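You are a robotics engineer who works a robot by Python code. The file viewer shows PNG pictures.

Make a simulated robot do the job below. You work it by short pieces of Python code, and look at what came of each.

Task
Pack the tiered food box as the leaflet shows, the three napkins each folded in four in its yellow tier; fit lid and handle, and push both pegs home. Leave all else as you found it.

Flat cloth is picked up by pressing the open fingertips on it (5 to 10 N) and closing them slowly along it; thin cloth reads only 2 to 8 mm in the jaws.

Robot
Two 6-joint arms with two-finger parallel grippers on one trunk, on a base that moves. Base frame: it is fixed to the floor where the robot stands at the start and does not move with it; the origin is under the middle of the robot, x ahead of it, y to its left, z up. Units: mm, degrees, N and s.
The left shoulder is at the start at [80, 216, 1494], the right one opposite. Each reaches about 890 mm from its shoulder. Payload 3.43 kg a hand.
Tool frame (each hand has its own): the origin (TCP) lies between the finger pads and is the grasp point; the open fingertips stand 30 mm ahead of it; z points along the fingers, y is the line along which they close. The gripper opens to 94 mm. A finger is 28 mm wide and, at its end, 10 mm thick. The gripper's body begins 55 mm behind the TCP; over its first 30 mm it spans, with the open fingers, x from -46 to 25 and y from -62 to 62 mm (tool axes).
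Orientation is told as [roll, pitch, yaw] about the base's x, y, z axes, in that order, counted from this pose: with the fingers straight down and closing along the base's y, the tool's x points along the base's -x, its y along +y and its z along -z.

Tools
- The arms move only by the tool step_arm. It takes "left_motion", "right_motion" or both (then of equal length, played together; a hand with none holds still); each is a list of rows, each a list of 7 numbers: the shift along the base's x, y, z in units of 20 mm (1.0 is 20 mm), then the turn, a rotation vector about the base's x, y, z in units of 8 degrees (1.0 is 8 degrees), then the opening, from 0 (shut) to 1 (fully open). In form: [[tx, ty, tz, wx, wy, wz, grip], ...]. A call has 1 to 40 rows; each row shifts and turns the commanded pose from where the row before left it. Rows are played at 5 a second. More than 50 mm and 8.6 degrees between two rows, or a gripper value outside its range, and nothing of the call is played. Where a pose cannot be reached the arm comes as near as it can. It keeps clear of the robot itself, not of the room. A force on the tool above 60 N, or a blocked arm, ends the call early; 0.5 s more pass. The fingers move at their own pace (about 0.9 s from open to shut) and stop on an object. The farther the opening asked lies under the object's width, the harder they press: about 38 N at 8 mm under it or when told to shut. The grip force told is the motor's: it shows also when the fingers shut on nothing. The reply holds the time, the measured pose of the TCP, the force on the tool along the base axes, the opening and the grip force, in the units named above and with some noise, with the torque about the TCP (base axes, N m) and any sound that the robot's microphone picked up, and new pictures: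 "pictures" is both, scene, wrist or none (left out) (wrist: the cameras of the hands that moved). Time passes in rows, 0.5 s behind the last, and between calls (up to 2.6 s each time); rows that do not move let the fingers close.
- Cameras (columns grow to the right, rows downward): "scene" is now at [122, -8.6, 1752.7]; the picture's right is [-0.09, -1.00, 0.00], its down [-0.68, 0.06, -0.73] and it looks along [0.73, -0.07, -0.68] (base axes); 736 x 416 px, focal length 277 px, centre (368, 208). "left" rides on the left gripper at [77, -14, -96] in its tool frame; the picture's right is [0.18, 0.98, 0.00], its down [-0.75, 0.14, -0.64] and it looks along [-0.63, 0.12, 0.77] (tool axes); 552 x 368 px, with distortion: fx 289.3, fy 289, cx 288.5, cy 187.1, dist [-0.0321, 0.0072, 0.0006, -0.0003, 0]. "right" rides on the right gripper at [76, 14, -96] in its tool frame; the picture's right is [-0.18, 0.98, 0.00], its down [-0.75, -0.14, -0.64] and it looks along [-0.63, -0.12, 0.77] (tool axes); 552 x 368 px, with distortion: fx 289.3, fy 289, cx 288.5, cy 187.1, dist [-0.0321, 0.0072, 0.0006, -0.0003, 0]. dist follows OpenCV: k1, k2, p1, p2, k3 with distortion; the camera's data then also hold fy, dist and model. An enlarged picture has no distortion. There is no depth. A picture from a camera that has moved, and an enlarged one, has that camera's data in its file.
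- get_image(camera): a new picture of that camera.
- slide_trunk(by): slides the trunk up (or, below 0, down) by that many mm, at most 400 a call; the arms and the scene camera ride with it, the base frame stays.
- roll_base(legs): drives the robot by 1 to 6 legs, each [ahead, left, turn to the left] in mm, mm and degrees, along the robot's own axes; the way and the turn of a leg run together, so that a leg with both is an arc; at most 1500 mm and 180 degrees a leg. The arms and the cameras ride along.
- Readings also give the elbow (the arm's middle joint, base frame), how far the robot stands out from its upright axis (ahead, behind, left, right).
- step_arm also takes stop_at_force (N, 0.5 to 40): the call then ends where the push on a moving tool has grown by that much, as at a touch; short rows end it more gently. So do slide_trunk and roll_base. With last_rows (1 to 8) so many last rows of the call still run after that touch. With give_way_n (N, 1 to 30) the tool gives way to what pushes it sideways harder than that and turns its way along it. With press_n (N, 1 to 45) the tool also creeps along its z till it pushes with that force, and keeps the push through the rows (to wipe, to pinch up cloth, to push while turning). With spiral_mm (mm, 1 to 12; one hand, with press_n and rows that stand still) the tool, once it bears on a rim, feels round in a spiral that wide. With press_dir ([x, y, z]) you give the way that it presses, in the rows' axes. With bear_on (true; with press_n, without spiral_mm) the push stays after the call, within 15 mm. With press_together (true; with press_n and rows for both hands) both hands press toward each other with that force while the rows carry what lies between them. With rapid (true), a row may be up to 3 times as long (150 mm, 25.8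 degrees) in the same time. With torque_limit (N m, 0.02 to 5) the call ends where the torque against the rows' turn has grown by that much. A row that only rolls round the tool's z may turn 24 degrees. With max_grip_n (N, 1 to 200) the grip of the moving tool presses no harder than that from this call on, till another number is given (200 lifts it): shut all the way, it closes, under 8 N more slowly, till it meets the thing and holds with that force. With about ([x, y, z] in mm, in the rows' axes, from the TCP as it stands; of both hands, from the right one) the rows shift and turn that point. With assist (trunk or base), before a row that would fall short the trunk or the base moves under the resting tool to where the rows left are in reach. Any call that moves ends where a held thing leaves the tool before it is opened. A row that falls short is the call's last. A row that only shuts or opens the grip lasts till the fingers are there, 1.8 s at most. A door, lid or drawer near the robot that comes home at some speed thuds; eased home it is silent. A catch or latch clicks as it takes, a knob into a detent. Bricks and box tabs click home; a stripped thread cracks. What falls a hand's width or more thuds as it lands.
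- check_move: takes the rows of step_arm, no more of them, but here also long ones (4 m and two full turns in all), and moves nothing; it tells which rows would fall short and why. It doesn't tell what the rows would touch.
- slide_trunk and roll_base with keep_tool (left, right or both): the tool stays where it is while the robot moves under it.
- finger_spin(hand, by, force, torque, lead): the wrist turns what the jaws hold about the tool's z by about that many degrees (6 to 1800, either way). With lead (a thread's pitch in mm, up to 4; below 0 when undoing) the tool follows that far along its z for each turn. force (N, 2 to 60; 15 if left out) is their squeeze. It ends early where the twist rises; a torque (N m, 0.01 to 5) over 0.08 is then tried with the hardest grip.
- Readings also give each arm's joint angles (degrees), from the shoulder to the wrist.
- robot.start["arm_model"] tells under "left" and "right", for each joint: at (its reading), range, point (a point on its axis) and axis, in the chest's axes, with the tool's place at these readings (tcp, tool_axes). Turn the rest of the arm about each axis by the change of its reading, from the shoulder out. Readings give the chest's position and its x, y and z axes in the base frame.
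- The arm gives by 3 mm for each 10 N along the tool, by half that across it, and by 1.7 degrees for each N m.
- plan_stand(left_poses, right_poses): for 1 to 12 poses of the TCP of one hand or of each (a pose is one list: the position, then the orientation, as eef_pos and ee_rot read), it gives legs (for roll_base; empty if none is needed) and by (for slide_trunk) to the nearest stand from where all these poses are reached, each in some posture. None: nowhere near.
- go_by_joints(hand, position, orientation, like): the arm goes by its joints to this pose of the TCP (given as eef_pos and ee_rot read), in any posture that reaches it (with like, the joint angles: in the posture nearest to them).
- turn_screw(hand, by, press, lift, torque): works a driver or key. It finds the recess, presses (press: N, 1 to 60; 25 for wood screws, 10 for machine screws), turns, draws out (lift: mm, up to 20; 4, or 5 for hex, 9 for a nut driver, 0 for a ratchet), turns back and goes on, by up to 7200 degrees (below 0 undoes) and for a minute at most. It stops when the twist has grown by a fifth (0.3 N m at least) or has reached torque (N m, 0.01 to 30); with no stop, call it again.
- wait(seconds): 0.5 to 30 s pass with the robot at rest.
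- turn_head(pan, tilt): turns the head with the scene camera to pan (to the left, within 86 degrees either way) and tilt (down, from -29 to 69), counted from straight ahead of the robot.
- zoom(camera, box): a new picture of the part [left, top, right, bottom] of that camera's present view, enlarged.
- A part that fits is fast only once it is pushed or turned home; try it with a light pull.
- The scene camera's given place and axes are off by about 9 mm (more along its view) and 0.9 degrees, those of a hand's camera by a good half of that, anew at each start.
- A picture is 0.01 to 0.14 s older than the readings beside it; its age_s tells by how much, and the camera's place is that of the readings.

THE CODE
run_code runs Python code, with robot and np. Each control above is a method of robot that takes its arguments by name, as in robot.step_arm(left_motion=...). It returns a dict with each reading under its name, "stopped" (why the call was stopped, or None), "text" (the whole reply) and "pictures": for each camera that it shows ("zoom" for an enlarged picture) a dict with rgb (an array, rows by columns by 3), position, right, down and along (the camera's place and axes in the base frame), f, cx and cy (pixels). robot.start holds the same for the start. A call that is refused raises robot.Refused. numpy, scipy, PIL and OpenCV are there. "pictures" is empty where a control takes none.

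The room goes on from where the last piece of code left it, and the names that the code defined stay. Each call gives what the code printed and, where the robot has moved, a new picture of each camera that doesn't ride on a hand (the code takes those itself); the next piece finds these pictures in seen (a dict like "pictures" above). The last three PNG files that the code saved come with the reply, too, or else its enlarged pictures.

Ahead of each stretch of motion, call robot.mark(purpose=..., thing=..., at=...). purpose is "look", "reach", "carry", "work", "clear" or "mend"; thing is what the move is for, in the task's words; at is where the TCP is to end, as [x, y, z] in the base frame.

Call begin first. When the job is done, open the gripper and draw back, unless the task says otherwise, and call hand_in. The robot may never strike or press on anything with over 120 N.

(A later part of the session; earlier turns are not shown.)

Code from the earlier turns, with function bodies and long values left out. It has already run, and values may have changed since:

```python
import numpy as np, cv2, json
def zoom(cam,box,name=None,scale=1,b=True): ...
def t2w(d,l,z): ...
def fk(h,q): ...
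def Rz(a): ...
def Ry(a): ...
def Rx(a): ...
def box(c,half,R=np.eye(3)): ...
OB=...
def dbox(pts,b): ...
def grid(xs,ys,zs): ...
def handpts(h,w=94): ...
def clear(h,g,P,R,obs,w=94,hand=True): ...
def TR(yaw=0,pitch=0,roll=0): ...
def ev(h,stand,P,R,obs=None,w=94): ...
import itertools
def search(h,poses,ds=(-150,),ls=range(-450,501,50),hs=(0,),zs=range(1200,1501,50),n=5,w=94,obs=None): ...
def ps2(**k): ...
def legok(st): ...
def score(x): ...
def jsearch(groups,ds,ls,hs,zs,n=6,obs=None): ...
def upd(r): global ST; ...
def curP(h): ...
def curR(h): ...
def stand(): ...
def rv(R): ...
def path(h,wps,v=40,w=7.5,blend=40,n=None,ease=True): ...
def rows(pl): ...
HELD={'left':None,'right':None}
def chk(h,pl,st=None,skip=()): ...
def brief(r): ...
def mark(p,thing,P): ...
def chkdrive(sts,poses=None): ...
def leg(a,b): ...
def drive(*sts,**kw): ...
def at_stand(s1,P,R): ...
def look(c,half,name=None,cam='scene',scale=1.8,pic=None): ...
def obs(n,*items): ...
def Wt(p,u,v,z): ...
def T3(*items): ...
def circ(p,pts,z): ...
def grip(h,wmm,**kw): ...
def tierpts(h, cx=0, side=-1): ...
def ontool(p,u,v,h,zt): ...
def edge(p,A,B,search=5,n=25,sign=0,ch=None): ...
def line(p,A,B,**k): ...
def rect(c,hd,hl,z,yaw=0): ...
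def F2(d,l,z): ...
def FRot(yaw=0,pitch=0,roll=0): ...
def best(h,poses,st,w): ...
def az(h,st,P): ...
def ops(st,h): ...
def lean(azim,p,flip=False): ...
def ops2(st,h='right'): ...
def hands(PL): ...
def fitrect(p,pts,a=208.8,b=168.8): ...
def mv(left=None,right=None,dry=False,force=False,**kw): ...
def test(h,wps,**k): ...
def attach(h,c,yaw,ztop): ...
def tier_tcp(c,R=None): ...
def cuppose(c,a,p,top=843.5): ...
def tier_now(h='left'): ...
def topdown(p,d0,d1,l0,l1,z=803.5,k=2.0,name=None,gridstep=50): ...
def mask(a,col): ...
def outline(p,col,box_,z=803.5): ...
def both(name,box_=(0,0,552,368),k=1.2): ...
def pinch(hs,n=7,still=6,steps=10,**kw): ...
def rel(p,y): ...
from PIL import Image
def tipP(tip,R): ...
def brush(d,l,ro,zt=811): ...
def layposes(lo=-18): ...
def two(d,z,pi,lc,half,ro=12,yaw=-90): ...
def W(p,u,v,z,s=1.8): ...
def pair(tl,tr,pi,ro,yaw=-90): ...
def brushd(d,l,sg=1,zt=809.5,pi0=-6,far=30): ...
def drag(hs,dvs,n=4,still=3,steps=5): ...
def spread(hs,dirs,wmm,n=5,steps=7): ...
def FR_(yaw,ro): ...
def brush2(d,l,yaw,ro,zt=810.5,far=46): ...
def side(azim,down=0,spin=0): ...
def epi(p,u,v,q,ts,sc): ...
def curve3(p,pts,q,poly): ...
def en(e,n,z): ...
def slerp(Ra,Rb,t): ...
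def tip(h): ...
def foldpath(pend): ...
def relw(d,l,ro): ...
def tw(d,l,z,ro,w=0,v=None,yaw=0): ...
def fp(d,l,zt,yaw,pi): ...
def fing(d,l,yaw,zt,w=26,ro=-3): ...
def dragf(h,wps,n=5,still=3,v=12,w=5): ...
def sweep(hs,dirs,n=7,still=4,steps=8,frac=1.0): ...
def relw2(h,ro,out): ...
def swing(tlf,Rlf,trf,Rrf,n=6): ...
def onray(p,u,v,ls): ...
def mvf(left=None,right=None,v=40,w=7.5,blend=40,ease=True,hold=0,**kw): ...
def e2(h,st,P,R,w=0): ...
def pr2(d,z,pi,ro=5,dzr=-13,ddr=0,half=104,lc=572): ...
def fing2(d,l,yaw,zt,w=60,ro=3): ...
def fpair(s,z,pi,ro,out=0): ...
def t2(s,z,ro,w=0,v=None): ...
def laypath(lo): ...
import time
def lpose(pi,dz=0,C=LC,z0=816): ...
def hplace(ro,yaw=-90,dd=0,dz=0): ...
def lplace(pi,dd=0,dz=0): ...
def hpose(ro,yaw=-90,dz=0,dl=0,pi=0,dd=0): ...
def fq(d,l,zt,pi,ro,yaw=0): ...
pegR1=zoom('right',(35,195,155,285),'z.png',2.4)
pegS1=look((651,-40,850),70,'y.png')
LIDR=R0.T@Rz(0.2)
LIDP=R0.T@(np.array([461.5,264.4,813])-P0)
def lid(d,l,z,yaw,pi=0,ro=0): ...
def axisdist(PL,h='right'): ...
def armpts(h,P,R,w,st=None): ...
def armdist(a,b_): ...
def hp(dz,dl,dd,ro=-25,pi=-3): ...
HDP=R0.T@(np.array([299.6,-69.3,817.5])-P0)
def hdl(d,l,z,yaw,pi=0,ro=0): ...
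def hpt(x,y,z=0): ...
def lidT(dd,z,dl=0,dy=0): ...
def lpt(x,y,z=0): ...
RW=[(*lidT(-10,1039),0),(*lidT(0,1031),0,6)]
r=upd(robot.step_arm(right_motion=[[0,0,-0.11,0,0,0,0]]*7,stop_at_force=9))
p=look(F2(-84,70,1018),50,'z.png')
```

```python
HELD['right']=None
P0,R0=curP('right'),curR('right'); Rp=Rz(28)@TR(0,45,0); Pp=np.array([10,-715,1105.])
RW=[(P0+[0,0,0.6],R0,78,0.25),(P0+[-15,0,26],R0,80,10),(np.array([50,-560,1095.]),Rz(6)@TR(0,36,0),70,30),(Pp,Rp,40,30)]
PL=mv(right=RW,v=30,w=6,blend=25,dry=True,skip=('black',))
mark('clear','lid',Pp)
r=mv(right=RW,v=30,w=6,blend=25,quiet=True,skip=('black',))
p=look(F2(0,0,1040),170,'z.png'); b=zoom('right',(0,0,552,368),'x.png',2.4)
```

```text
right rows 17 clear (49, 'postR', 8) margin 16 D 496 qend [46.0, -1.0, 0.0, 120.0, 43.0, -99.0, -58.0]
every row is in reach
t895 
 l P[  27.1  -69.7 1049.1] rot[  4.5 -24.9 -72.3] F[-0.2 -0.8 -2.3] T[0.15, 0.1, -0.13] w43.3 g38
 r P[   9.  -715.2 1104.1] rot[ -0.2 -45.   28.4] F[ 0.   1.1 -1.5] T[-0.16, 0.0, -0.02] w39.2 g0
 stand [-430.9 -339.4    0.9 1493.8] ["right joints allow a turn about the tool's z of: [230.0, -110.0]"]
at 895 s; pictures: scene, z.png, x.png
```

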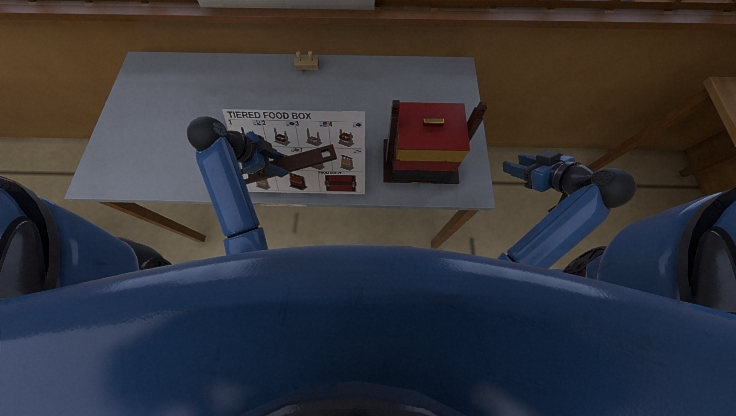

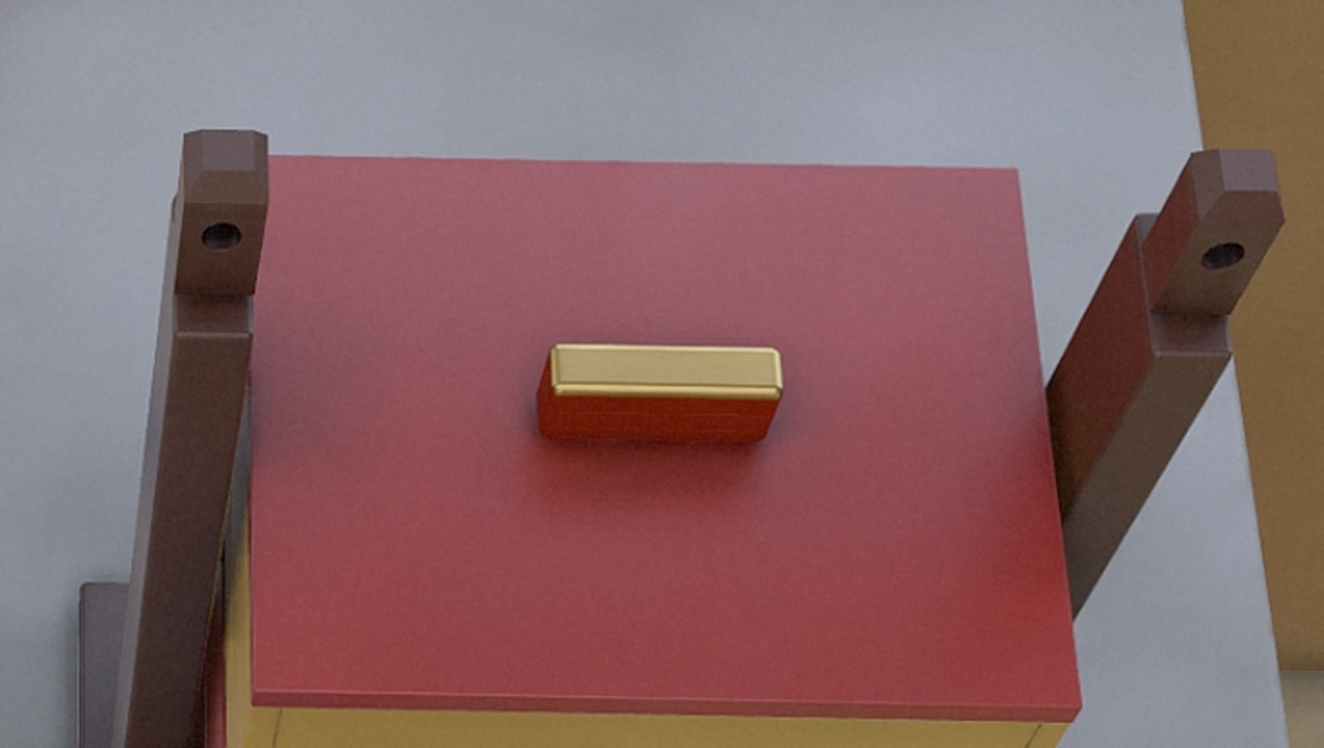

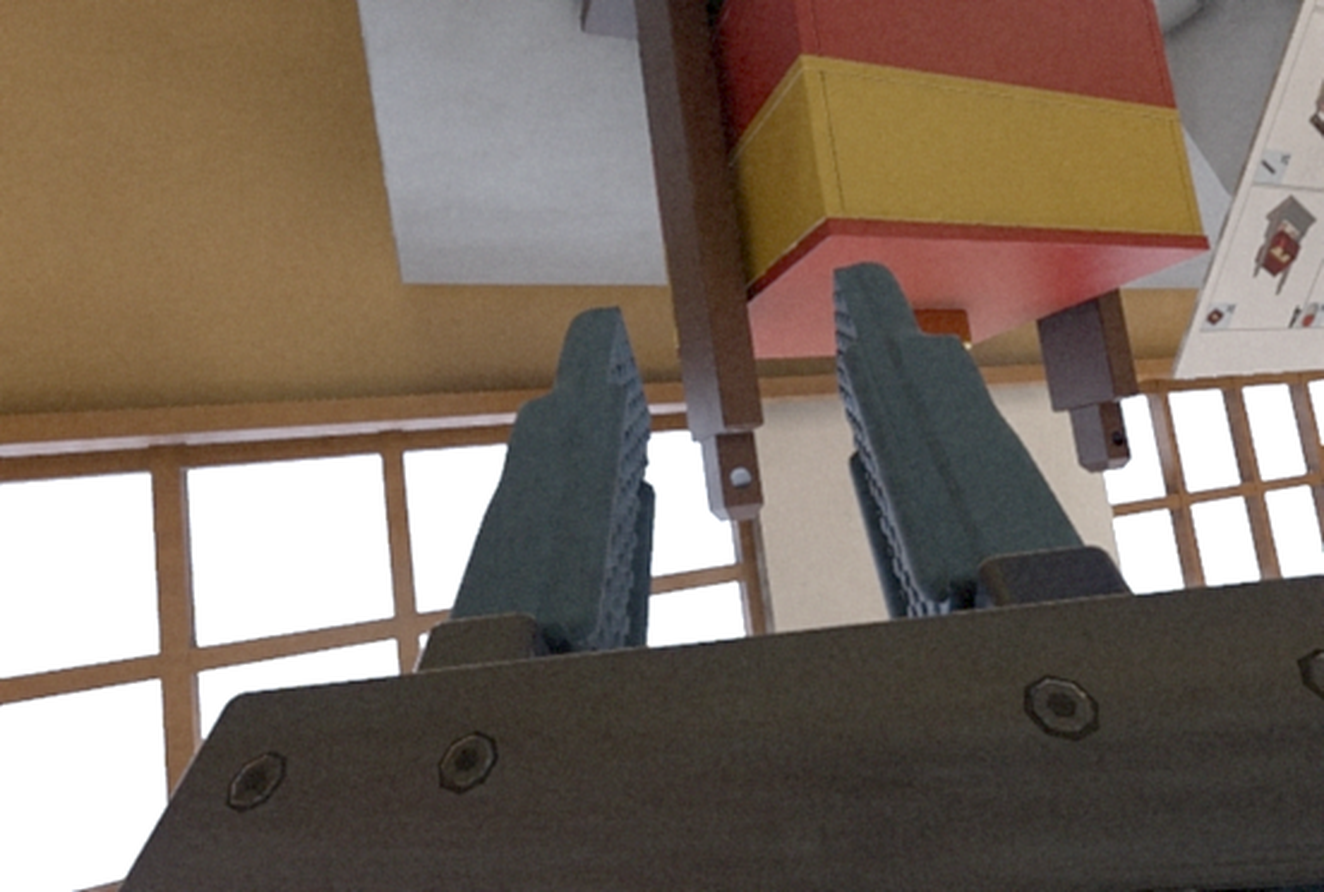

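```python
pL=look((183,-398.5,1100),40,'a.png'); pR=look((183,-636.5,1100),40,'b.png')
bR=zoom('right',(262,165,352,225),'c.png',2.4); bL=zoom('right',(412,148,502,208),'d.png',2.4)
def cat(n1,n2,out):
    A=Image.open(n1); B=Image.open(n2); h=max(A.height,B.height); im=Image.new('RGB',(1324,h))
    im.paste(A.crop((331,0,993,A.height)),(0,0)); im.paste(B.crop((331,0,993,B.height)),(662,0)); im.save(out)
cat('a.png','d.png','x.png'); cat('b.png','c.png','y.png')
import os
for f in 'abcd': os.remove(f+'.png')
```

```text
at 895 s; pictures: x.png, y.png
```

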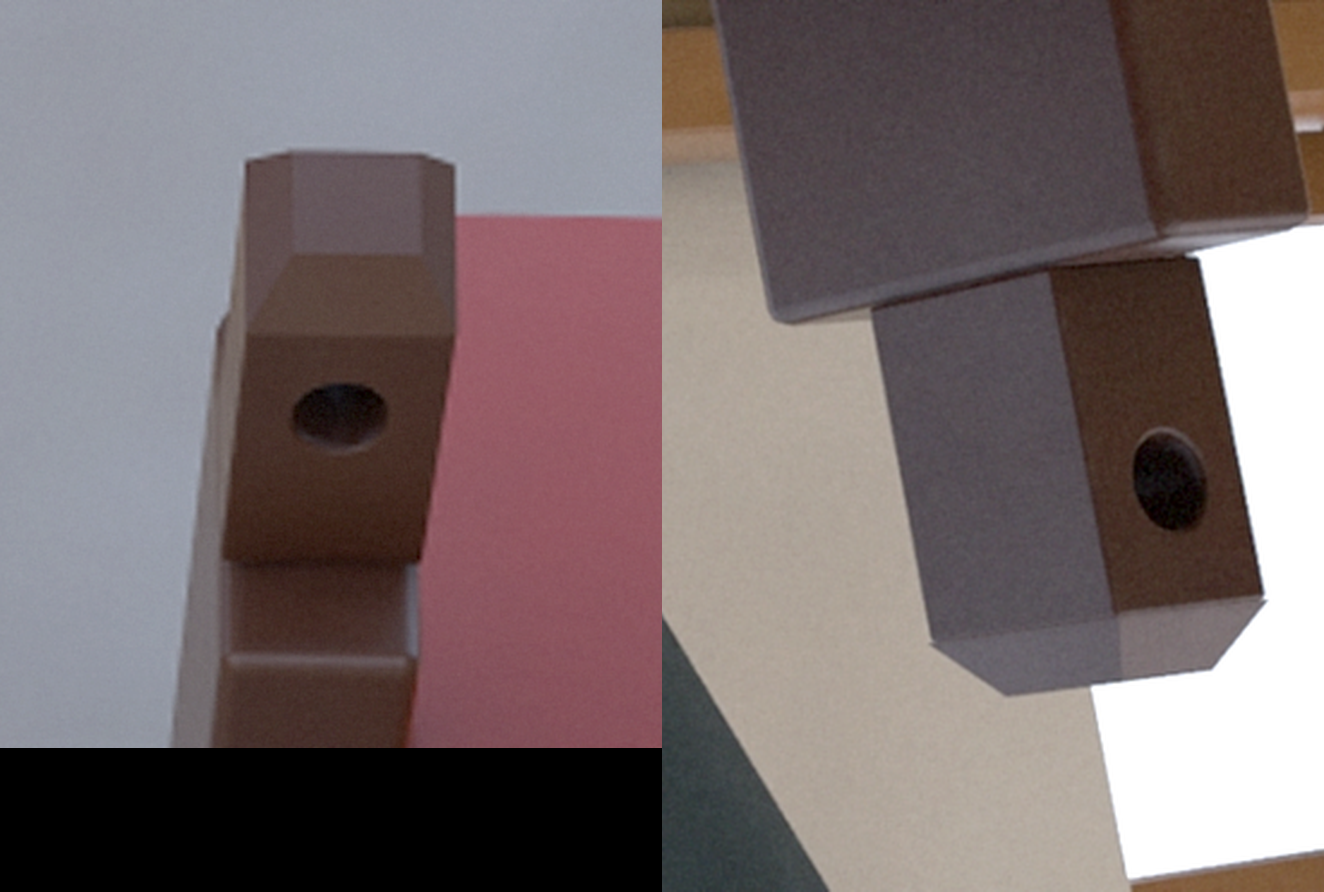

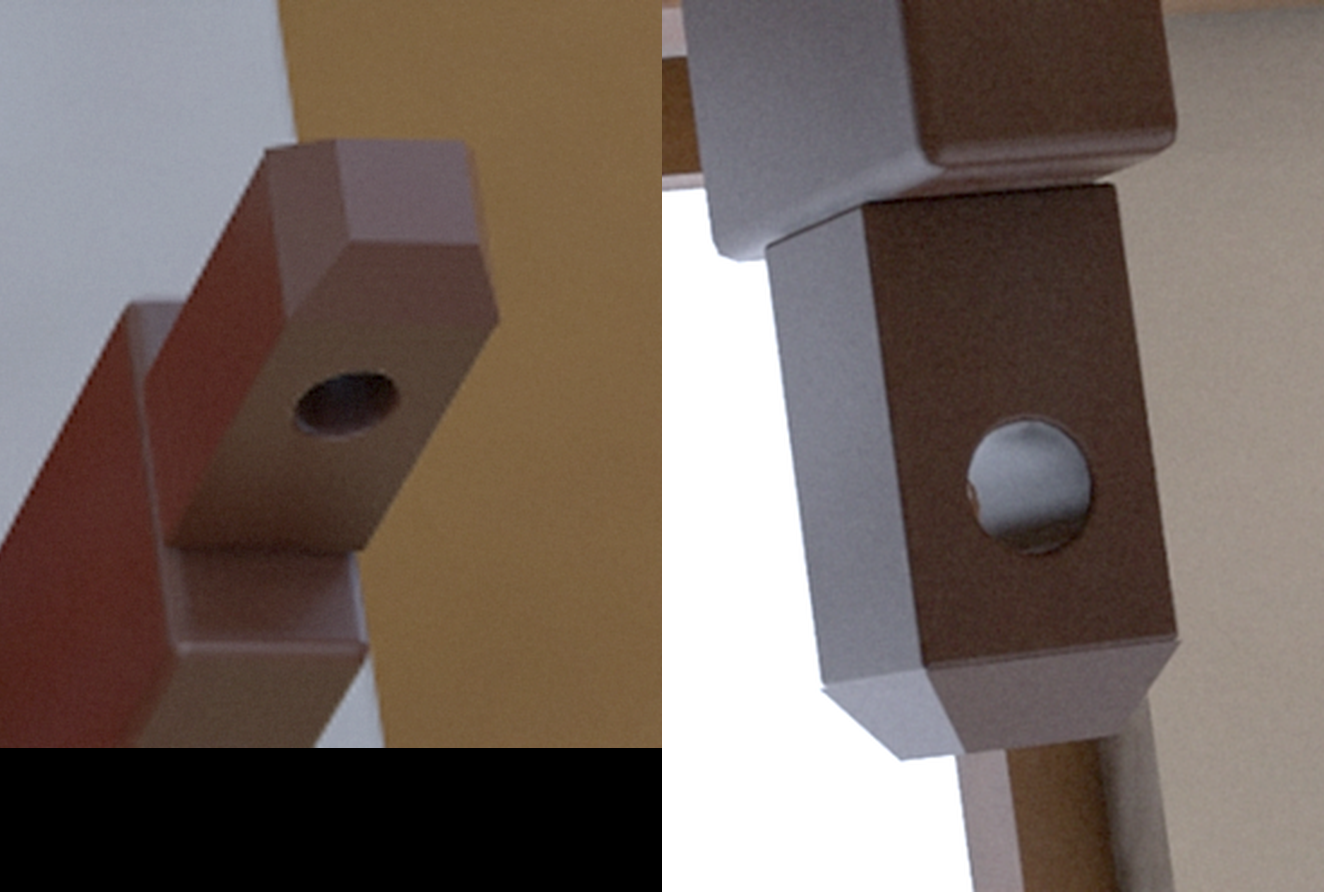

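```python
def tt(ps,pw,a_,b_): 
    X,e=T3((ps,a_[0]+331,a_[1]),(pw,b_[0]-331,b_[1])); return X,e
for nm,a_,b_ in [('hole',(340,418),(1171,479)),('cFL',(245,335),(1265,600)),('cFR',(453,337),(1117,614)),('cRR',(455,166),(931,644)),('tFL',(294,254),(1213,668)),('tRR',(421,154),(1005,695)),('rFL',(224,557),(1198,258)),('rFR',(420,561),(1050,269))]:
    print('L',nm,*tt(pL,bL,a_,b_))
for nm,a_,b_ in [('hole',(347,404),(1030,485)),('cFL',(286,321),(1179,640)),('cFR',(498,323),(925,668)),('tFL',(350,241),(1133,735)),('tFR',(479,245),(966,752)),('tRR',(466,141),(901,760)),('rFL',(168,545),(1114,185)),('rFR',(362,549),(863,205))]:
    print('R',nm,*tt(pR,bR,a_,b_))
```

```text
L hole [ 176.  -398.9 1101.9] [0.2, 0.2]
L cFL [ 175.9 -389.1 1113.9] [0.3, 0.3]
L cFR [ 176.2 -408.6 1113.6] [0.0, 0.0]
L cRR [ 195.7 -408.8 1114.1] [0.1, 0.1]
L tFL [ 179.8 -392.9 1119.8] [0.2, 0.2]
L tRR [ 192.  -405.  1119.9] [0.1, 0.1]
L rFL [ 176.2 -389.4 1081.4] [0.1, 0.1]
L rFR [ 176.5 -408.7 1081.3] [0.1, 0.1]
R hole [ 178.  -636.6 1101.8] [0.1, 0.1]
R cFL [ 177.7 -626.6 1113.7] [0.2, 0.2]
R cFR [ 178.  -646.4 1113.5] [0.0, 0.0]
R tFL [ 181.1 -630.  1120.2] [0.3, 0.3]
R tFR [ 181.7 -642.6 1119.7] [0.1, 0.1]
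R tRR [ 193.6 -642.6 1119.8] [0.2, 0.2]
R rFL [ 177.8 -627.  1081.1] [0.2, 0.2]
R rFR [ 178.3 -646.3 1080.9] [0.0, 0.0]
at 895 s; pictures: none, as the robot has not moved
```

```python
TNC=np.array([186.9,-517.75]); TNY=0.43; HOLE={'L':np.array([176.0,-398.9,1101.9]),'R':np.array([178.0,-636.6,1101.8])}
OB['black']=(np.array([188.3,-517.9,921.]),np.array([84.5,104.5,120.]),OB['black'][2])
def hT(dd,z,dl=0): return hdl(TNC[0]+dd,TNC[1]+dl,z,TNY)
LW=[(*hdl(50,-270,1095,10,3),0),(*hdl(115,-470,1150,2,2),0),(*hT(-5,1150),0),(*hT(0,1142),0,6)]
PL=mv(left=LW,v=30,w=5,blend=30,dry=True)
A_=armpts('right',curP('right'),curR('right'),40); print(min(armdist(A_,armpts('left',x[0],x[1],43)) for x in PL['left']))
print([round(min(dbox(HELD['left']@x[1].T+x[0],OB[k]).min() for k in('leaf','tenL','tenR','postL','postR','black'))) for x in PL['left']])
```

```text
left rows 20 clear (12, 'held-tenL', 20) margin 2 D 630 qend [-29.0, 49.0, 0.0, 58.0, 22.0, -95.0, -57.0]
every row is in reach
122
[51, 54, 58, 64, 70, 75, 52, 40, 44, 51, 58, 65, 63, 57, 51, 39, 21, 15, 15, 13, 12]
at 895 s; pictures: scene
```

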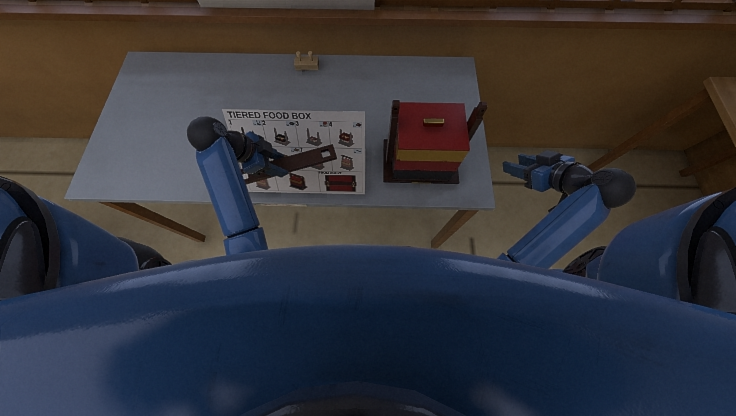

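```python
LW=[(*hdl(45,-270,1092,10,8),0),(*hdl(112,-470,1150,2,5),0),(*hT(-5,1150),0),(*hT(0,1142),0,6)]
mark('carry','handle',hT(0,1096)[0])
r=mv(left=LW,v=28,w=5,blend=30,hold=1)
p=look(F2(0,0,1120),170,'z.png'); b=zoom('right',(240,130,520,250),'x.png',2.4); a=zoom('left',(180,190,340,296),'y.png',2.4)
print(hpt(0,0),hpt(0,118.85),hpt(0,-118.85),hpt(21.5,0),hpt(-21.5,0))
```

```text
left rows 22 clear (12, 'held-tenL', 21) margin 6 D 630 qend [-29.0, 49.0, 0.0, 58.0, 22.0, -95.0, -57.0]
t899 
 l P[ 187.3 -496.8 1160.4] rot[  0.3 -25.3 -90. ] F[ 0.3 -0.3 -2.5] T[-0.24, 0.06, -0.1] w43.3 g38
 r P[   8.9 -714.8 1104.3] rot[ -0.2 -45.   28.4] F[ 0.2  0.5 -2.5] T[-0.13, -0.05, 0.03] w39.2 g0
 stand [-431.1 -339.2    0.9 1493.8] ["left joints allow a turn about the tool's z of: [110.0, -230.0]"]
[ 187.2 -517.7 1142.4] [ 186.8 -398.9 1141.8] [ 187.5 -636.6 1143. ] [ 208.7 -517.6 1142.4] [ 165.7 -517.8 1142.3]
at 899 s; pictures: scene, z.png, x.png, y.png
```

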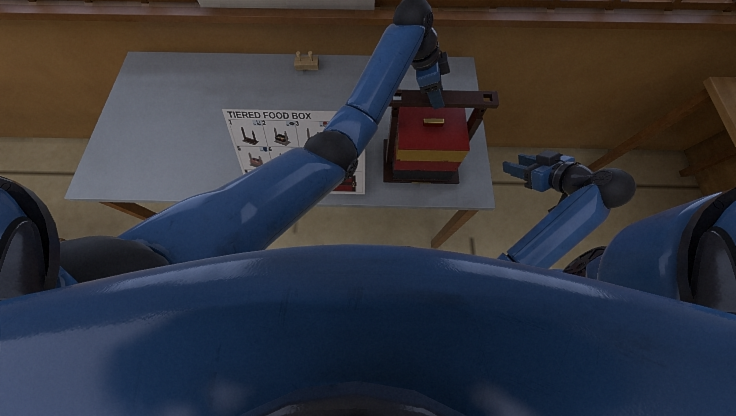

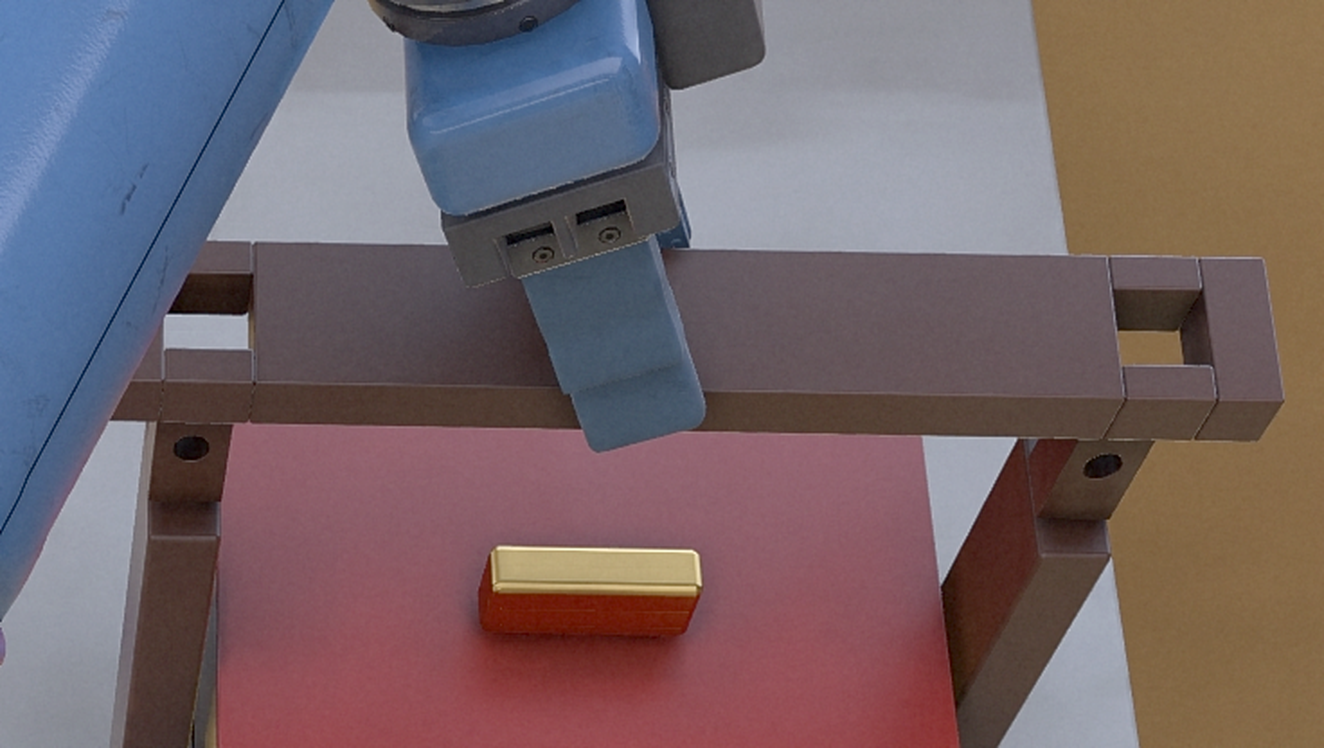

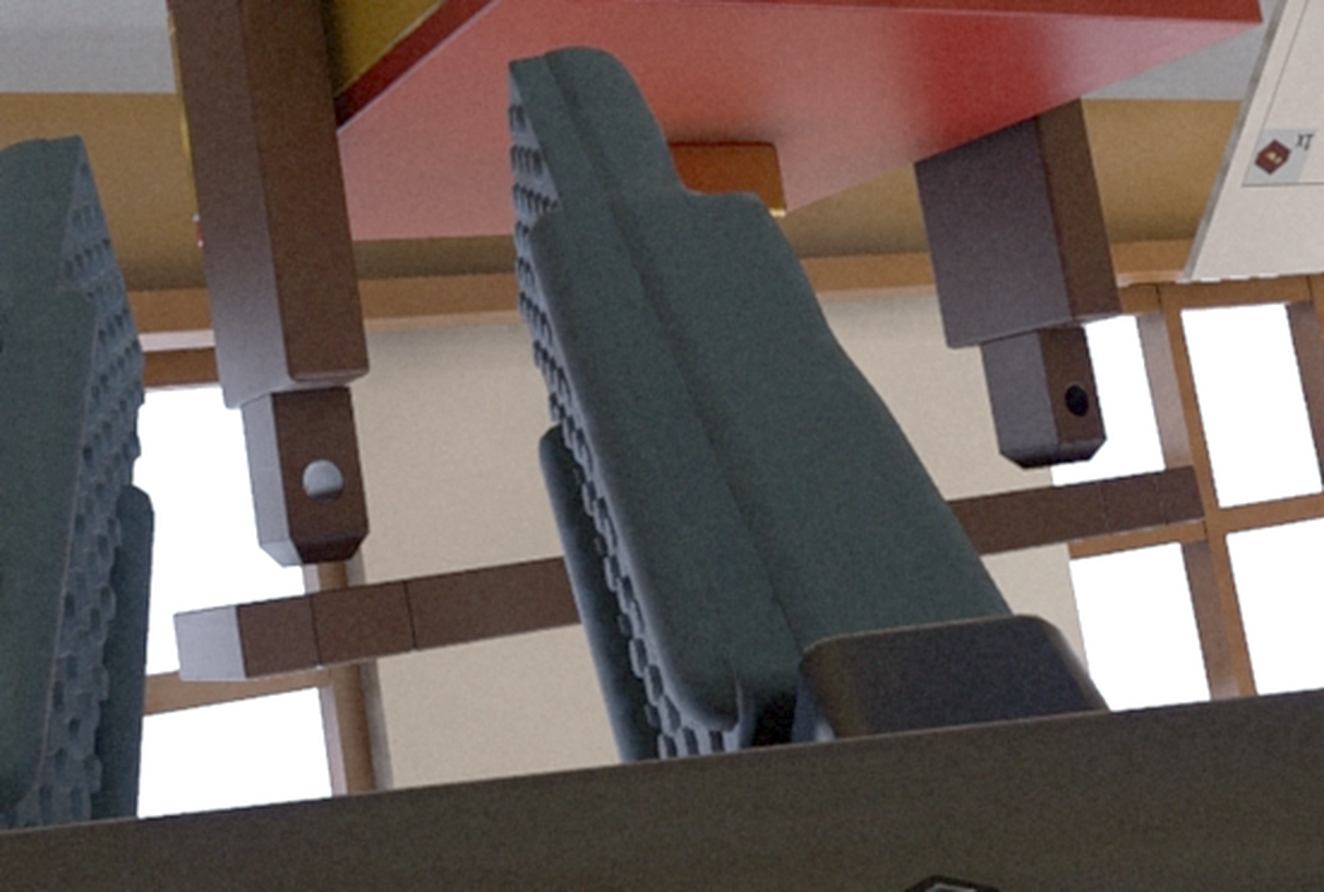

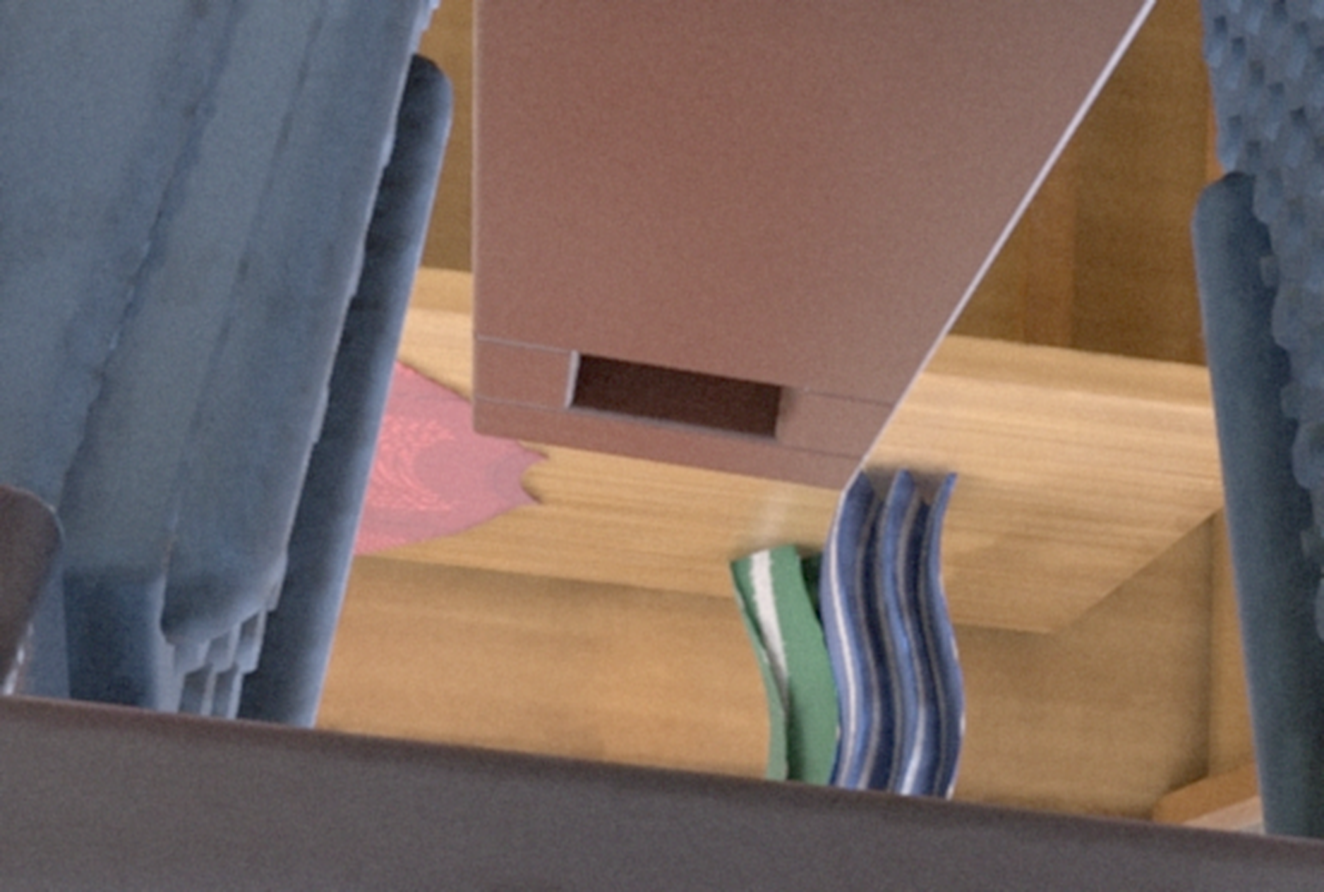

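```python
for nm,a_,b_ in [('R in',(1125,399),(415,650)),('R out',(1217,400),(319,666)),('end',(1284,401),(247,678)),('L in',(254,383),(1108,533)),('L out',(162,382),(1168,523)),('Rbot',(1258,441),(236,605))]:
    print(nm,*T3((p,*a_),(b,*b_)))
print('holes',T3((p,1102,465),(b,322,480)),T3((p,191,448),(b,1077,401)))
print(hpt(-21.5,-108),hpt(-21.5,108))
```

```text
R in [ 166.4 -625.8 1140.2] [0.0, 0.0]
R out [ 166.7 -648.4 1140.3] [0.1, 0.1]
end [ 166.7 -664.8 1140.4] [0.0, 0.0]
L in [ 165.6 -410.8 1139.2] [0.0, 0.0]
L out [ 165.  -387.8 1139.2] [0.2, 0.2]
Rbot [ 167.2 -664.9 1125.5] [0.0, 0.0]
holes (array([ 179. , -636.3, 1101.2]), [0.1, 0.1]) (array([ 176.5, -398.5, 1102. ]), [0.1, 0.1])
[ 166.  -625.8 1142.9] [ 165.3 -409.8 1141.8]
at 899 s; pictures: none, as the robot has not moved
```

```python
P0,R0=curP('left'),curR('left'); Rn=Rz(0.3)@Rx(0.25)@R0; c=hpt(0,0); Pn=c+[0.15,0.8,0]-Rn@HDP
mark('work','handle',Pn-[0,0,44])
r=mv(left=[(Pn-[0,0,4],Rn,0,3),(Pn-[0,0,50],Rn,0,4)],v=4,blend=2,quiet=True,skip=('tenL','tenR','postL','postR','black'),stop_at_force=9)
print(hpt(0,0))
p=look(F2(0,0,1090),170,'z.png'); b=zoom('right',(240,130,520,250),'x.png',2.4)
```

```text
t903 STOPPED: stopped in row 15 (left hand): the force on the tool changed by as much as was asked; the commanded pose now lies on the row's line, as far along as the tool got 
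 l P[ 187.4 -496.8 1116.3] rot[  0.2 -25.  -89.6] F[-1.3  1.   0.7] T[-0.42, 0.03, -0.09] w43.3 g38
 r P[   9.  -714.9 1104.1] rot[ -0.1 -45.   28.4] F[-0.7  0.9 -2. ] T[-0.18, -0.24, 0.01] w39.2 g0
 stand [-431.  -339.4    0.9 1493.7] ["left joints allow a turn about the tool's z of: [110.0, -230.0]", "stopped in row 15 (left hand): the force on the tool changed by as much as was asked; the commanded pose now lies on the row's line, as far along as the tool got"]
[ 187.4 -517.6 1098.2]
at 903 s; pictures: scene, z.png, x.png
```

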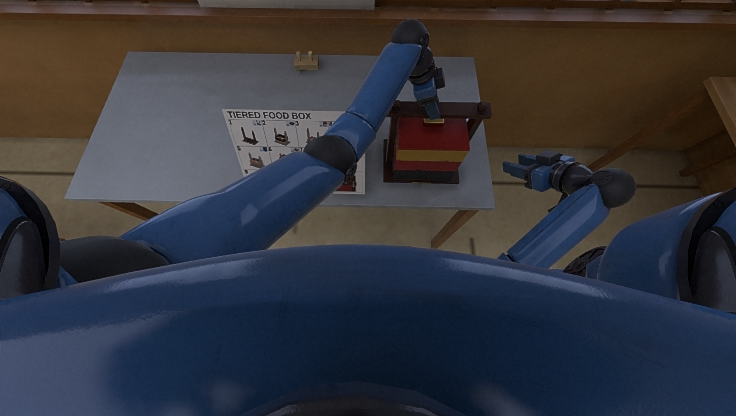

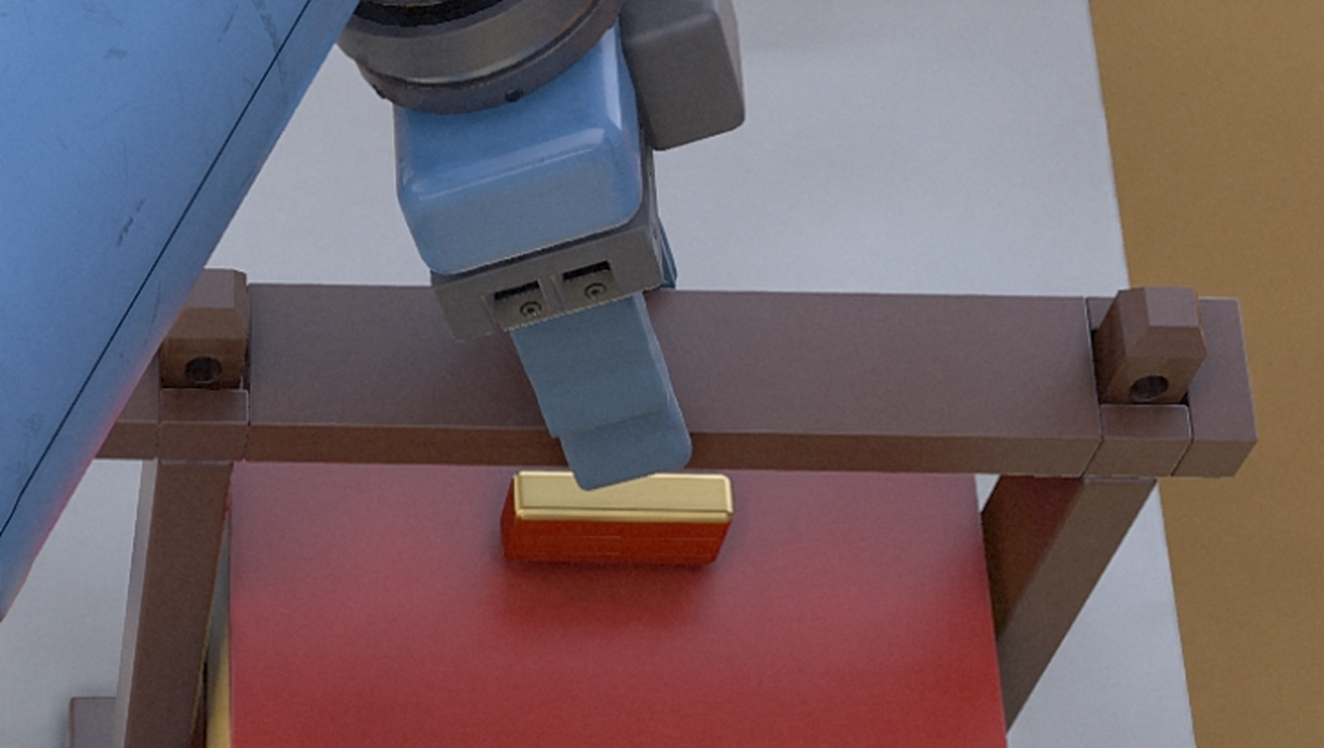

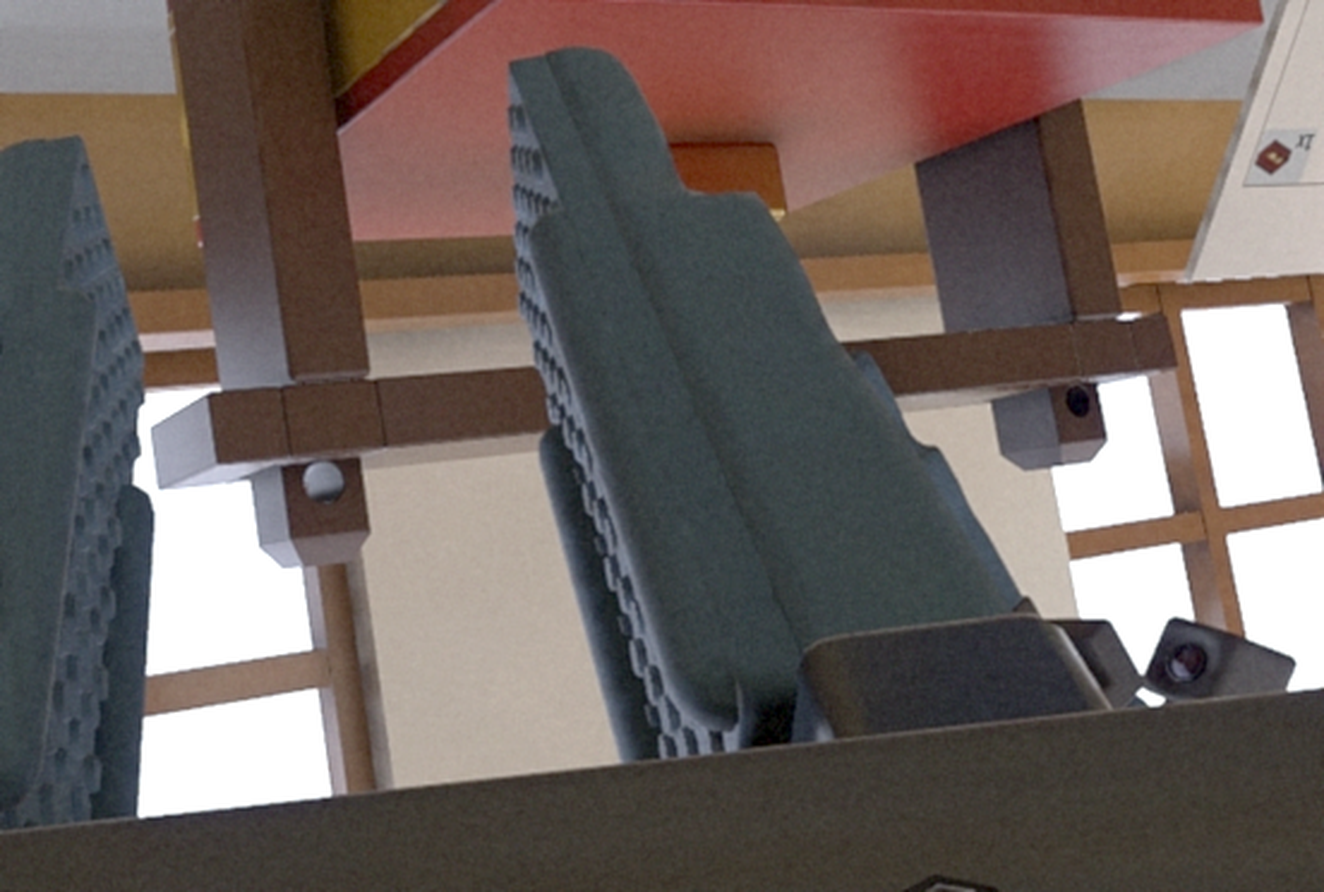

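```python
PG={}
for nm,s_top,w_top,s_hole,w_hole,w_under in [('L',(479,343),(736,693),(518,620),(777,396),(748,590)),('R',(806,143),(401,733),(835,421),(453,444),(416,637))]:
    top,e=T3((pegS1,*s_top),(pegR1,*w_top)); ho,e2=T3((pegS1,*s_hole),(pegR1,*w_hole)); PG[nm]=top
    un=onray(pegR1,*w_under,[top[1]]) if False else None
    X=t2w(*top); sc=((X-pegR1['position'])@pegR1['along'])/pegR1['f']/2.4; ss=((X-pegS1['position'])@pegS1['along'])/pegS1['f']/1.8
    print(nm,top,e,'hole',ho,e2,'mm/px',sc,ss,'head',150*ss,172*sc,'shaft',66*ss,75*sc)
OB['handle']=(np.array([186.9,-517.75,1088.5]),np.array([21.5,146.5,7.5]),np.eye(3))
OBn={k:v for k,v in OB.items() if k!='table'}
def shoulder(h,st): return np.array([st[0],st[1],st[3]])+Rz(st[2])@[79.8,215.6*(1 if h=='left' else -1),0]
def pegpose(top,az,th,dz=0,back=0):
    R=Rz(az)@TR(0,th,0); return np.array(top)+[0,0,-7+dz]-R[:,2]*(22+back),R
t0=time.time(); RES={}
for th in (30,45,55):
  for h in('left','right'):
    res=[]
    for st in itertools.product((-145,),range(-400,401,50),(0,-15,-30,-45,-60) if h=='left' else (0,15,30,45,60),(1350,1400,1450,1494)):
        if not legok(st): continue
        S_=shoulder(h,st); top=(PG['L']+PG['R'])/2; az=np.degrees(np.arctan2(top[1]-S_[1],top[0]-S_[0]))
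        es=[ev(h,st,*pegpose(top,az,th,dz=dz,back=bk),OBn,32) for dz,bk in((0,0),(45,0),(10,35))]
        sc=min(score(e) for e in es)
        if sc>=20: res.append((sc,st,round(az)))
    RES[th,h]=res; res.sort(key=lambda x:(abs(x[1][2]),-x[0])); print(th,h,len(res),res[:9])
print(time.time()-t0)
```

```text
L [649.1 -14.7 868.5] [0.1, 0.1] hole [648.4 -14.  830.8] [0.1, 0.1] mm/px 0.13019808161727575 0.11790019953461242 head 17.685029930191863 22.394070038171428 shaft 7.78141316928442 9.764856121295681
R [651.9 -64.5 868.2] [0.3, 0.3] hole [651.4 -64.1 830.8] [0.1, 0.1] mm/px 0.13318617764922183 0.11943924503472207 head 17.915886755208312 22.908022555666154 shaft 7.882990172291657 9.988963323691637
30 left 26 [(33, (-145, 150, -30, 1350), -29), (28, (-145, -100, -30, 1494), -8), (25, (-145, -250, -30, 1494), 6), (23, (-145, -300, -30, 1494), 10), (23, (-145, -200, -30, 1494), 1), (23, (-145, -150, -30, 1494), -3), (22, (-145, 50, -30, 1450), -21), (59, (-145, 250, -45, 1350), -33), (49, (-145, 200, -45, 1400), -30)]
30 right 28 [(27, (-145, 200, 30, 1494), -9), (25, (-145, 0, 30, 1494), 10), (25, (-145, 50, 30, 1494), 5), (24, (-145, 150, 30, 1494), -4), (22, (-145, 100, 30, 1494), 1), (22, (-145, 400, 30, 1400), -25), (21, (-145, 350, 30, 1450), -21), (49, (-145, 400, 45, 1400), -30), (44, (-145, 400, 45, 1350), -30)]
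45 left 19 [(59, (-145, 200, -30, 1350), -32), (33, (-145, 150, -30, 1400), -29), (28, (-145, 150, -30, 1350), -29), (68, (-145, 250, -45, 1350), -33), (57, (-145, 300, -45, 1350), -37), (53, (-145, 250, -45, 1400), -33), (42, (-145, 200, -45, 1400), -30), (40, (-145, 200, -45, 1350), -30), (33, (-145, 200, -45, 1450), -30)]
45 right 13 [(46, (-145, 400, 45, 1400), -30), (45, (-145, 400, 45, 1350), -30), (27, (-145, 400, 45, 1450), -30), (20, (-145, 350, 45, 1450), -27), (45, (-145, 350, 60, 1350), -32), (45, (-145, 350, 60, 1400), -32), (45, (-145, 350, 60, 1450), -32), (36, (-145, 400, 60, 1350), -35), (36, (-145, 400, 60, 1400), -35)]
55 left 21 [(61, (-145, 200, -30, 1350), -32), (34, (-145, 150, -30, 1350), -29), (32, (-145, 150, -30, 1400), -29), (25, (-145, 250, -30, 1350), -35), (74, (-145, 250, -45, 1350), -33), (69, (-145, 300, -45, 1350), -37), (57, (-145, 250, -45, 1400), -33), (48, (-145, 200, -45, 1350), -30), (43, (-145, 200, -45, 1400), -30)]
55 right 12 [(52, (-145, 400, 45, 1350), -30), (48, (-145, 400, 45, 1400), -30), (25, (-145, 400, 45, 1450), -30), (23, (-145, 350, 45, 1350), -27), (45, (-145, 350, 60, 1350), -32), (45, (-145, 350, 60, 1400), -32), (41, (-145, 350, 60, 1450), -32), (36, (-145, 400, 60, 1350), -35), (36, (-145, 400, 60, 1400), -35)]
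1.8133106231689453
at 903 s; pictures: none, as the robot has not moved
```

```python
def rep(e): return None if e is None else (e['c'],e['k'],e['m'],e['D'])
for th in(20,30):
    for h,pg,az,sts in [('left','L',-22,[(-145,250,-45,1360),(-145,230,-40,1360),(-145,270,-50,1360)]),('right','R',-30,[(-145,400,45,1360),(-145,390,50,1360),(-145,370,55,1360)])]:
        for st in sts: print(th,h,st,[rep(ev(h,st,*pegpose(PG[pg],az,th,dz=dz,back=bk),OBn,30)) for dz,bk in((0,0),(45,0),(30,200))])
def inspose(h,gap,th=30,dl=0,dz=0,hole=None):
    "peg along +d; gap = distance of the head's middle from the tenon's face"
    sg=1 if h=='left' else -1; a_=Rz(TNY)@np.array([1.,0,0]); s_=Rz(TNY)@np.array([0,sg*1.,0]); t=np.radians(th)
    z=a_*np.cos(t)-s_*np.sin(t); x=a_*np.sin(t)+s_*np.cos(t); R=np.stack([x,np.cross(z,x),z],1)
    return HOLE[hole or h[0].upper()]-a_*gap+[0,dl,dz]-22*z,R
for st in [(-430,-518,0,1494),(-430,-518,0,1400),(-470,-518,0,1420),(-470,-518,0,1360),(-500,-518,0,1360),(-520,-518,0,1360)]:
    print(st,[(lambda e: None if e is None else (e['q'],e['m'],e['c'],e['k']))(ev('left',st,*inspose('left',g),OBn,18)) for g in(22,90)])
```

```text
20 left (-145, 250, -45, 1360) [(95, 'leaf', 30, 674), (88, 'leaf', 42, 657), (76, 'leaf', 5, 548)]
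20 left (-145, 230, -40, 1360) [(102, 'leaf', 22, 680), (90, 'leaf', 39, 663), (74, 'leaf', 6, 555)]
20 left (-145, 270, -50, 1360) [(92, 'leaf', 34, 669), (88, 'leaf', 41, 651), (78, 'leaf', 5, 543)]
20 right (-145, 400, 45, 1360) [(85, 'leaf', 24, 679), (69, 'leaf', 30, 662), (51, 'leaf', 6, 552)]
20 right (-145, 390, 50, 1360) [(85, 'leaf', 24, 678), (73, 'leaf', 24, 660), (56, 'leaf', 6, 550)]
20 right (-145, 370, 55, 1360) [(78, 'leaf', 18, 673), (70, 'leaf', 18, 655), (56, 'leaf', 5, 545)]
30 left (-145, 250, -45, 1360) [(73, 'leaf', 47, 650), (72, 'leaf', 47, 631), (58, 'leaf', 11, 488)]
30 left (-145, 230, -40, 1360) [(71, 'leaf', 43, 656), (70, 'leaf', 49, 637), (55, 'leaf', 12, 495)]
30 left (-145, 270, -50, 1360) [(74, 'leaf', 49, 645), (73, 'leaf', 46, 626), (61, 'leaf', 11, 483)]
30 right (-145, 400, 45, 1360) [(46, 'leaf', 30, 654), (44, 'leaf', 30, 635), (33, 'leaf', 12, 491)]
30 right (-145, 390, 50, 1360) [(51, 'leaf', 23, 653), (50, 'leaf', 23, 633), (39, 'leaf', 12, 489)]
30 right (-145, 370, 55, 1360) [(51, 'leaf', 18, 648), (50, 'leaf', 18, 628), (40, 'leaf', 11, 484)]
(-430, -518, 0, 1494) [([3.0, -8.0, 0.0, 99.0, -93.0, 32.0, 3.0], 48, 24, 'handle'), ([4.0, -18.0, 0.0, 108.0, -90.0, 33.0, 0.0], 39, 57, 'black')]
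(-430, -518, 0, 1400) [([3.0, -7.0, 0.0, 115.0, -117.0, 37.0, 32.0], 32, 24, 'handle'), ([4.0, -18.0, 0.0, 125.0, -114.0, 37.0, 30.0], 22, 57, 'black')]
(-470, -518, 0, 1420) [([3.0, -1.0, 0.0, 106.0, -112.0, 35.0, 26.0], 41, 24, 'handle'), ([3.0, -12.0, 0.0, 116.0, -112.0, 35.0, 26.0], 31, 57, 'black')]
(-470, -518, 0, 1360) [([3.0, 1.0, 0.0, 114.0, 55.0, -40.0, -138.0], 33, 24, 'handle'), ([3.0, -9.0, 0.0, 125.0, 56.0, -41.0, -138.0], 22, 57, 'black')]
(-500, -518, 0, 1360) [([2.0, 6.0, 0.0, 109.0, -124.0, 40.0, 41.0], 38, 24, 'handle'), ([3.0, -5.0, 0.0, 121.0, 55.0, -41.0, -138.0], 26, 57, 'black')]
(-520, -518, 0, 1360) [([2.0, 9.0, 0.0, 105.0, -123.0, 39.0, 40.0], 41, 24, 'handle'), ([3.0, -2.0, 0.0, 117.0, 55.0, -40.0, -138.0], 30, 57, 'black')]
at 903 s; pictures: none, as the robot has not moved
```

```python
SA=(-145,255,-47,1360); SBb=(-145,400,47,1360); SM=(-340,335,0,1360)
def rob(x,y,dz,R,st=None):
    st=st or stand(); Q=Rz(st[2]); return Q@[x,y,dz]+[st[0],st[1],st[3]],Q@R
HELD['left']=None
Pl,Rl=at_stand(SA,np.array([360,185,945.]),Rz(-30)@TR(0,32,0)); Pr,Rr=rob(335,-270,-420,Rz(-45)@TR(0,32,0))
P0,R0=curP('left'),curR('left')
LW=[(P0+[0,0,0.6],R0,62,0.3),(P0+[0,8,30],R0,62,10),(P0+[-70,70,52],Ry(-12)@TR(-75,0,-20),55,25),(np.array([10,-210,1120.]),Rz(-15)@TR(0,30,0),40,35),(Pl,Rl,30,35)]
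RW=[(Pr,Rr,30)]
PL=mv(left=LW,right=RW,v=35,w=7,blend=25,dry=True,skip=('handle',))
chkdrive([(-420,130,0),SA[:3],SA,SM,SBb],{'left':(Pl,Rl),'right':(Pr,Rr)})
```

```text
left rows 26 clear (32, 'tenL', 0) margin 9 D 642 qend [19.0, -17.0, 0.0, 135.0, 1.0, -86.0, -2.0]
right rows 26 clear (136, 'black', 5) margin 6 D 406 qend [-7.0, -26.0, 0.0, 140.0, -25.0, -93.0, 46.0]
right hand would fall short: row 9, 10, 11, 12, 13, 14, 15, 16, 17, 18, 19, 20, 21, 22, 23, 24, 25 (row 9: the arm would meet the robot's body; short by 3.0 mm and 2.0 degrees; another posture of the arm reaches the last pose; with assist the robot looks for a place from which the rows are in reach)
left drive clear (97, 'leaf', 2, np.float64(0.86)) ends [-110.4  908.7  945. ] [ -0. -32.  64.]
right drive clear (33, 'leaf', 4, np.float64(0.29)) ends [280.9 460.9 940. ] [ -0. -32.   2.]
at 903 s; pictures: scene
```

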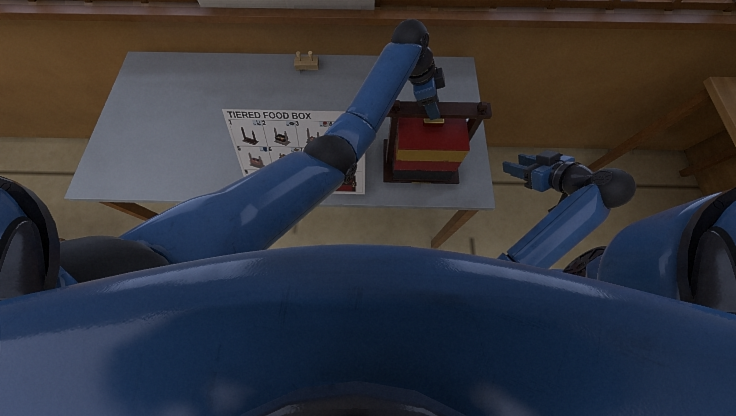

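```python
SM=(-380,345,0,1360)
for x,y,dz,yw,pi in [(370,-200,-420,-35,28),(380,-250,-420,-40,25),(350,-120,-420,-30,25),(360,-300,-430,-50,22)]:
    Pr,Rr=rob(x,y,dz,Rz(yw)@TR(0,pi,0))
    t=robot.check_move(right_motion=rows(path('right',[(Pr,Rr,30)],v=35,w=7)))['text']; print((x,y,yw),t[:90],rep(ev('right',stand(),Pr,Rr,OB,30)))
    if 'every row' in t: chkdrive([(-420,130,0),SA[:3],SA,SM,SBb],{'right':(Pr,Rr)})
```

```text
(370, -200, -35) every row is in reach (139, 'black', 11, 327)
right drive clear (74, 'leaf', 3, np.float64(0.64)) ends [253.6 534.2 940. ] [  0. -28.  12.]
(380, -250, -40) every row is in reach (126, 'black', 12, 332)
right drive clear (47, 'leaf', 4, np.float64(0.21)) ends [297.  507.4 940. ] [  0. -25.   7.]
(350, -120, -30) every row is in reach (160, 'black', 8, 335)
right drive clear (61, 'leaf', 3, np.float64(0.36)) ends [181.5 574.1 940. ] [ -0. -25.  17.]
(360, -300, -50) every row is in reach (140, 'black', 13, 334)
right drive clear (20, 'leaf', 4, np.float64(0.29)) ends [319.9 458.7 930. ] [  0. -22.  -3.]
at 903 s; pictures: scene
```

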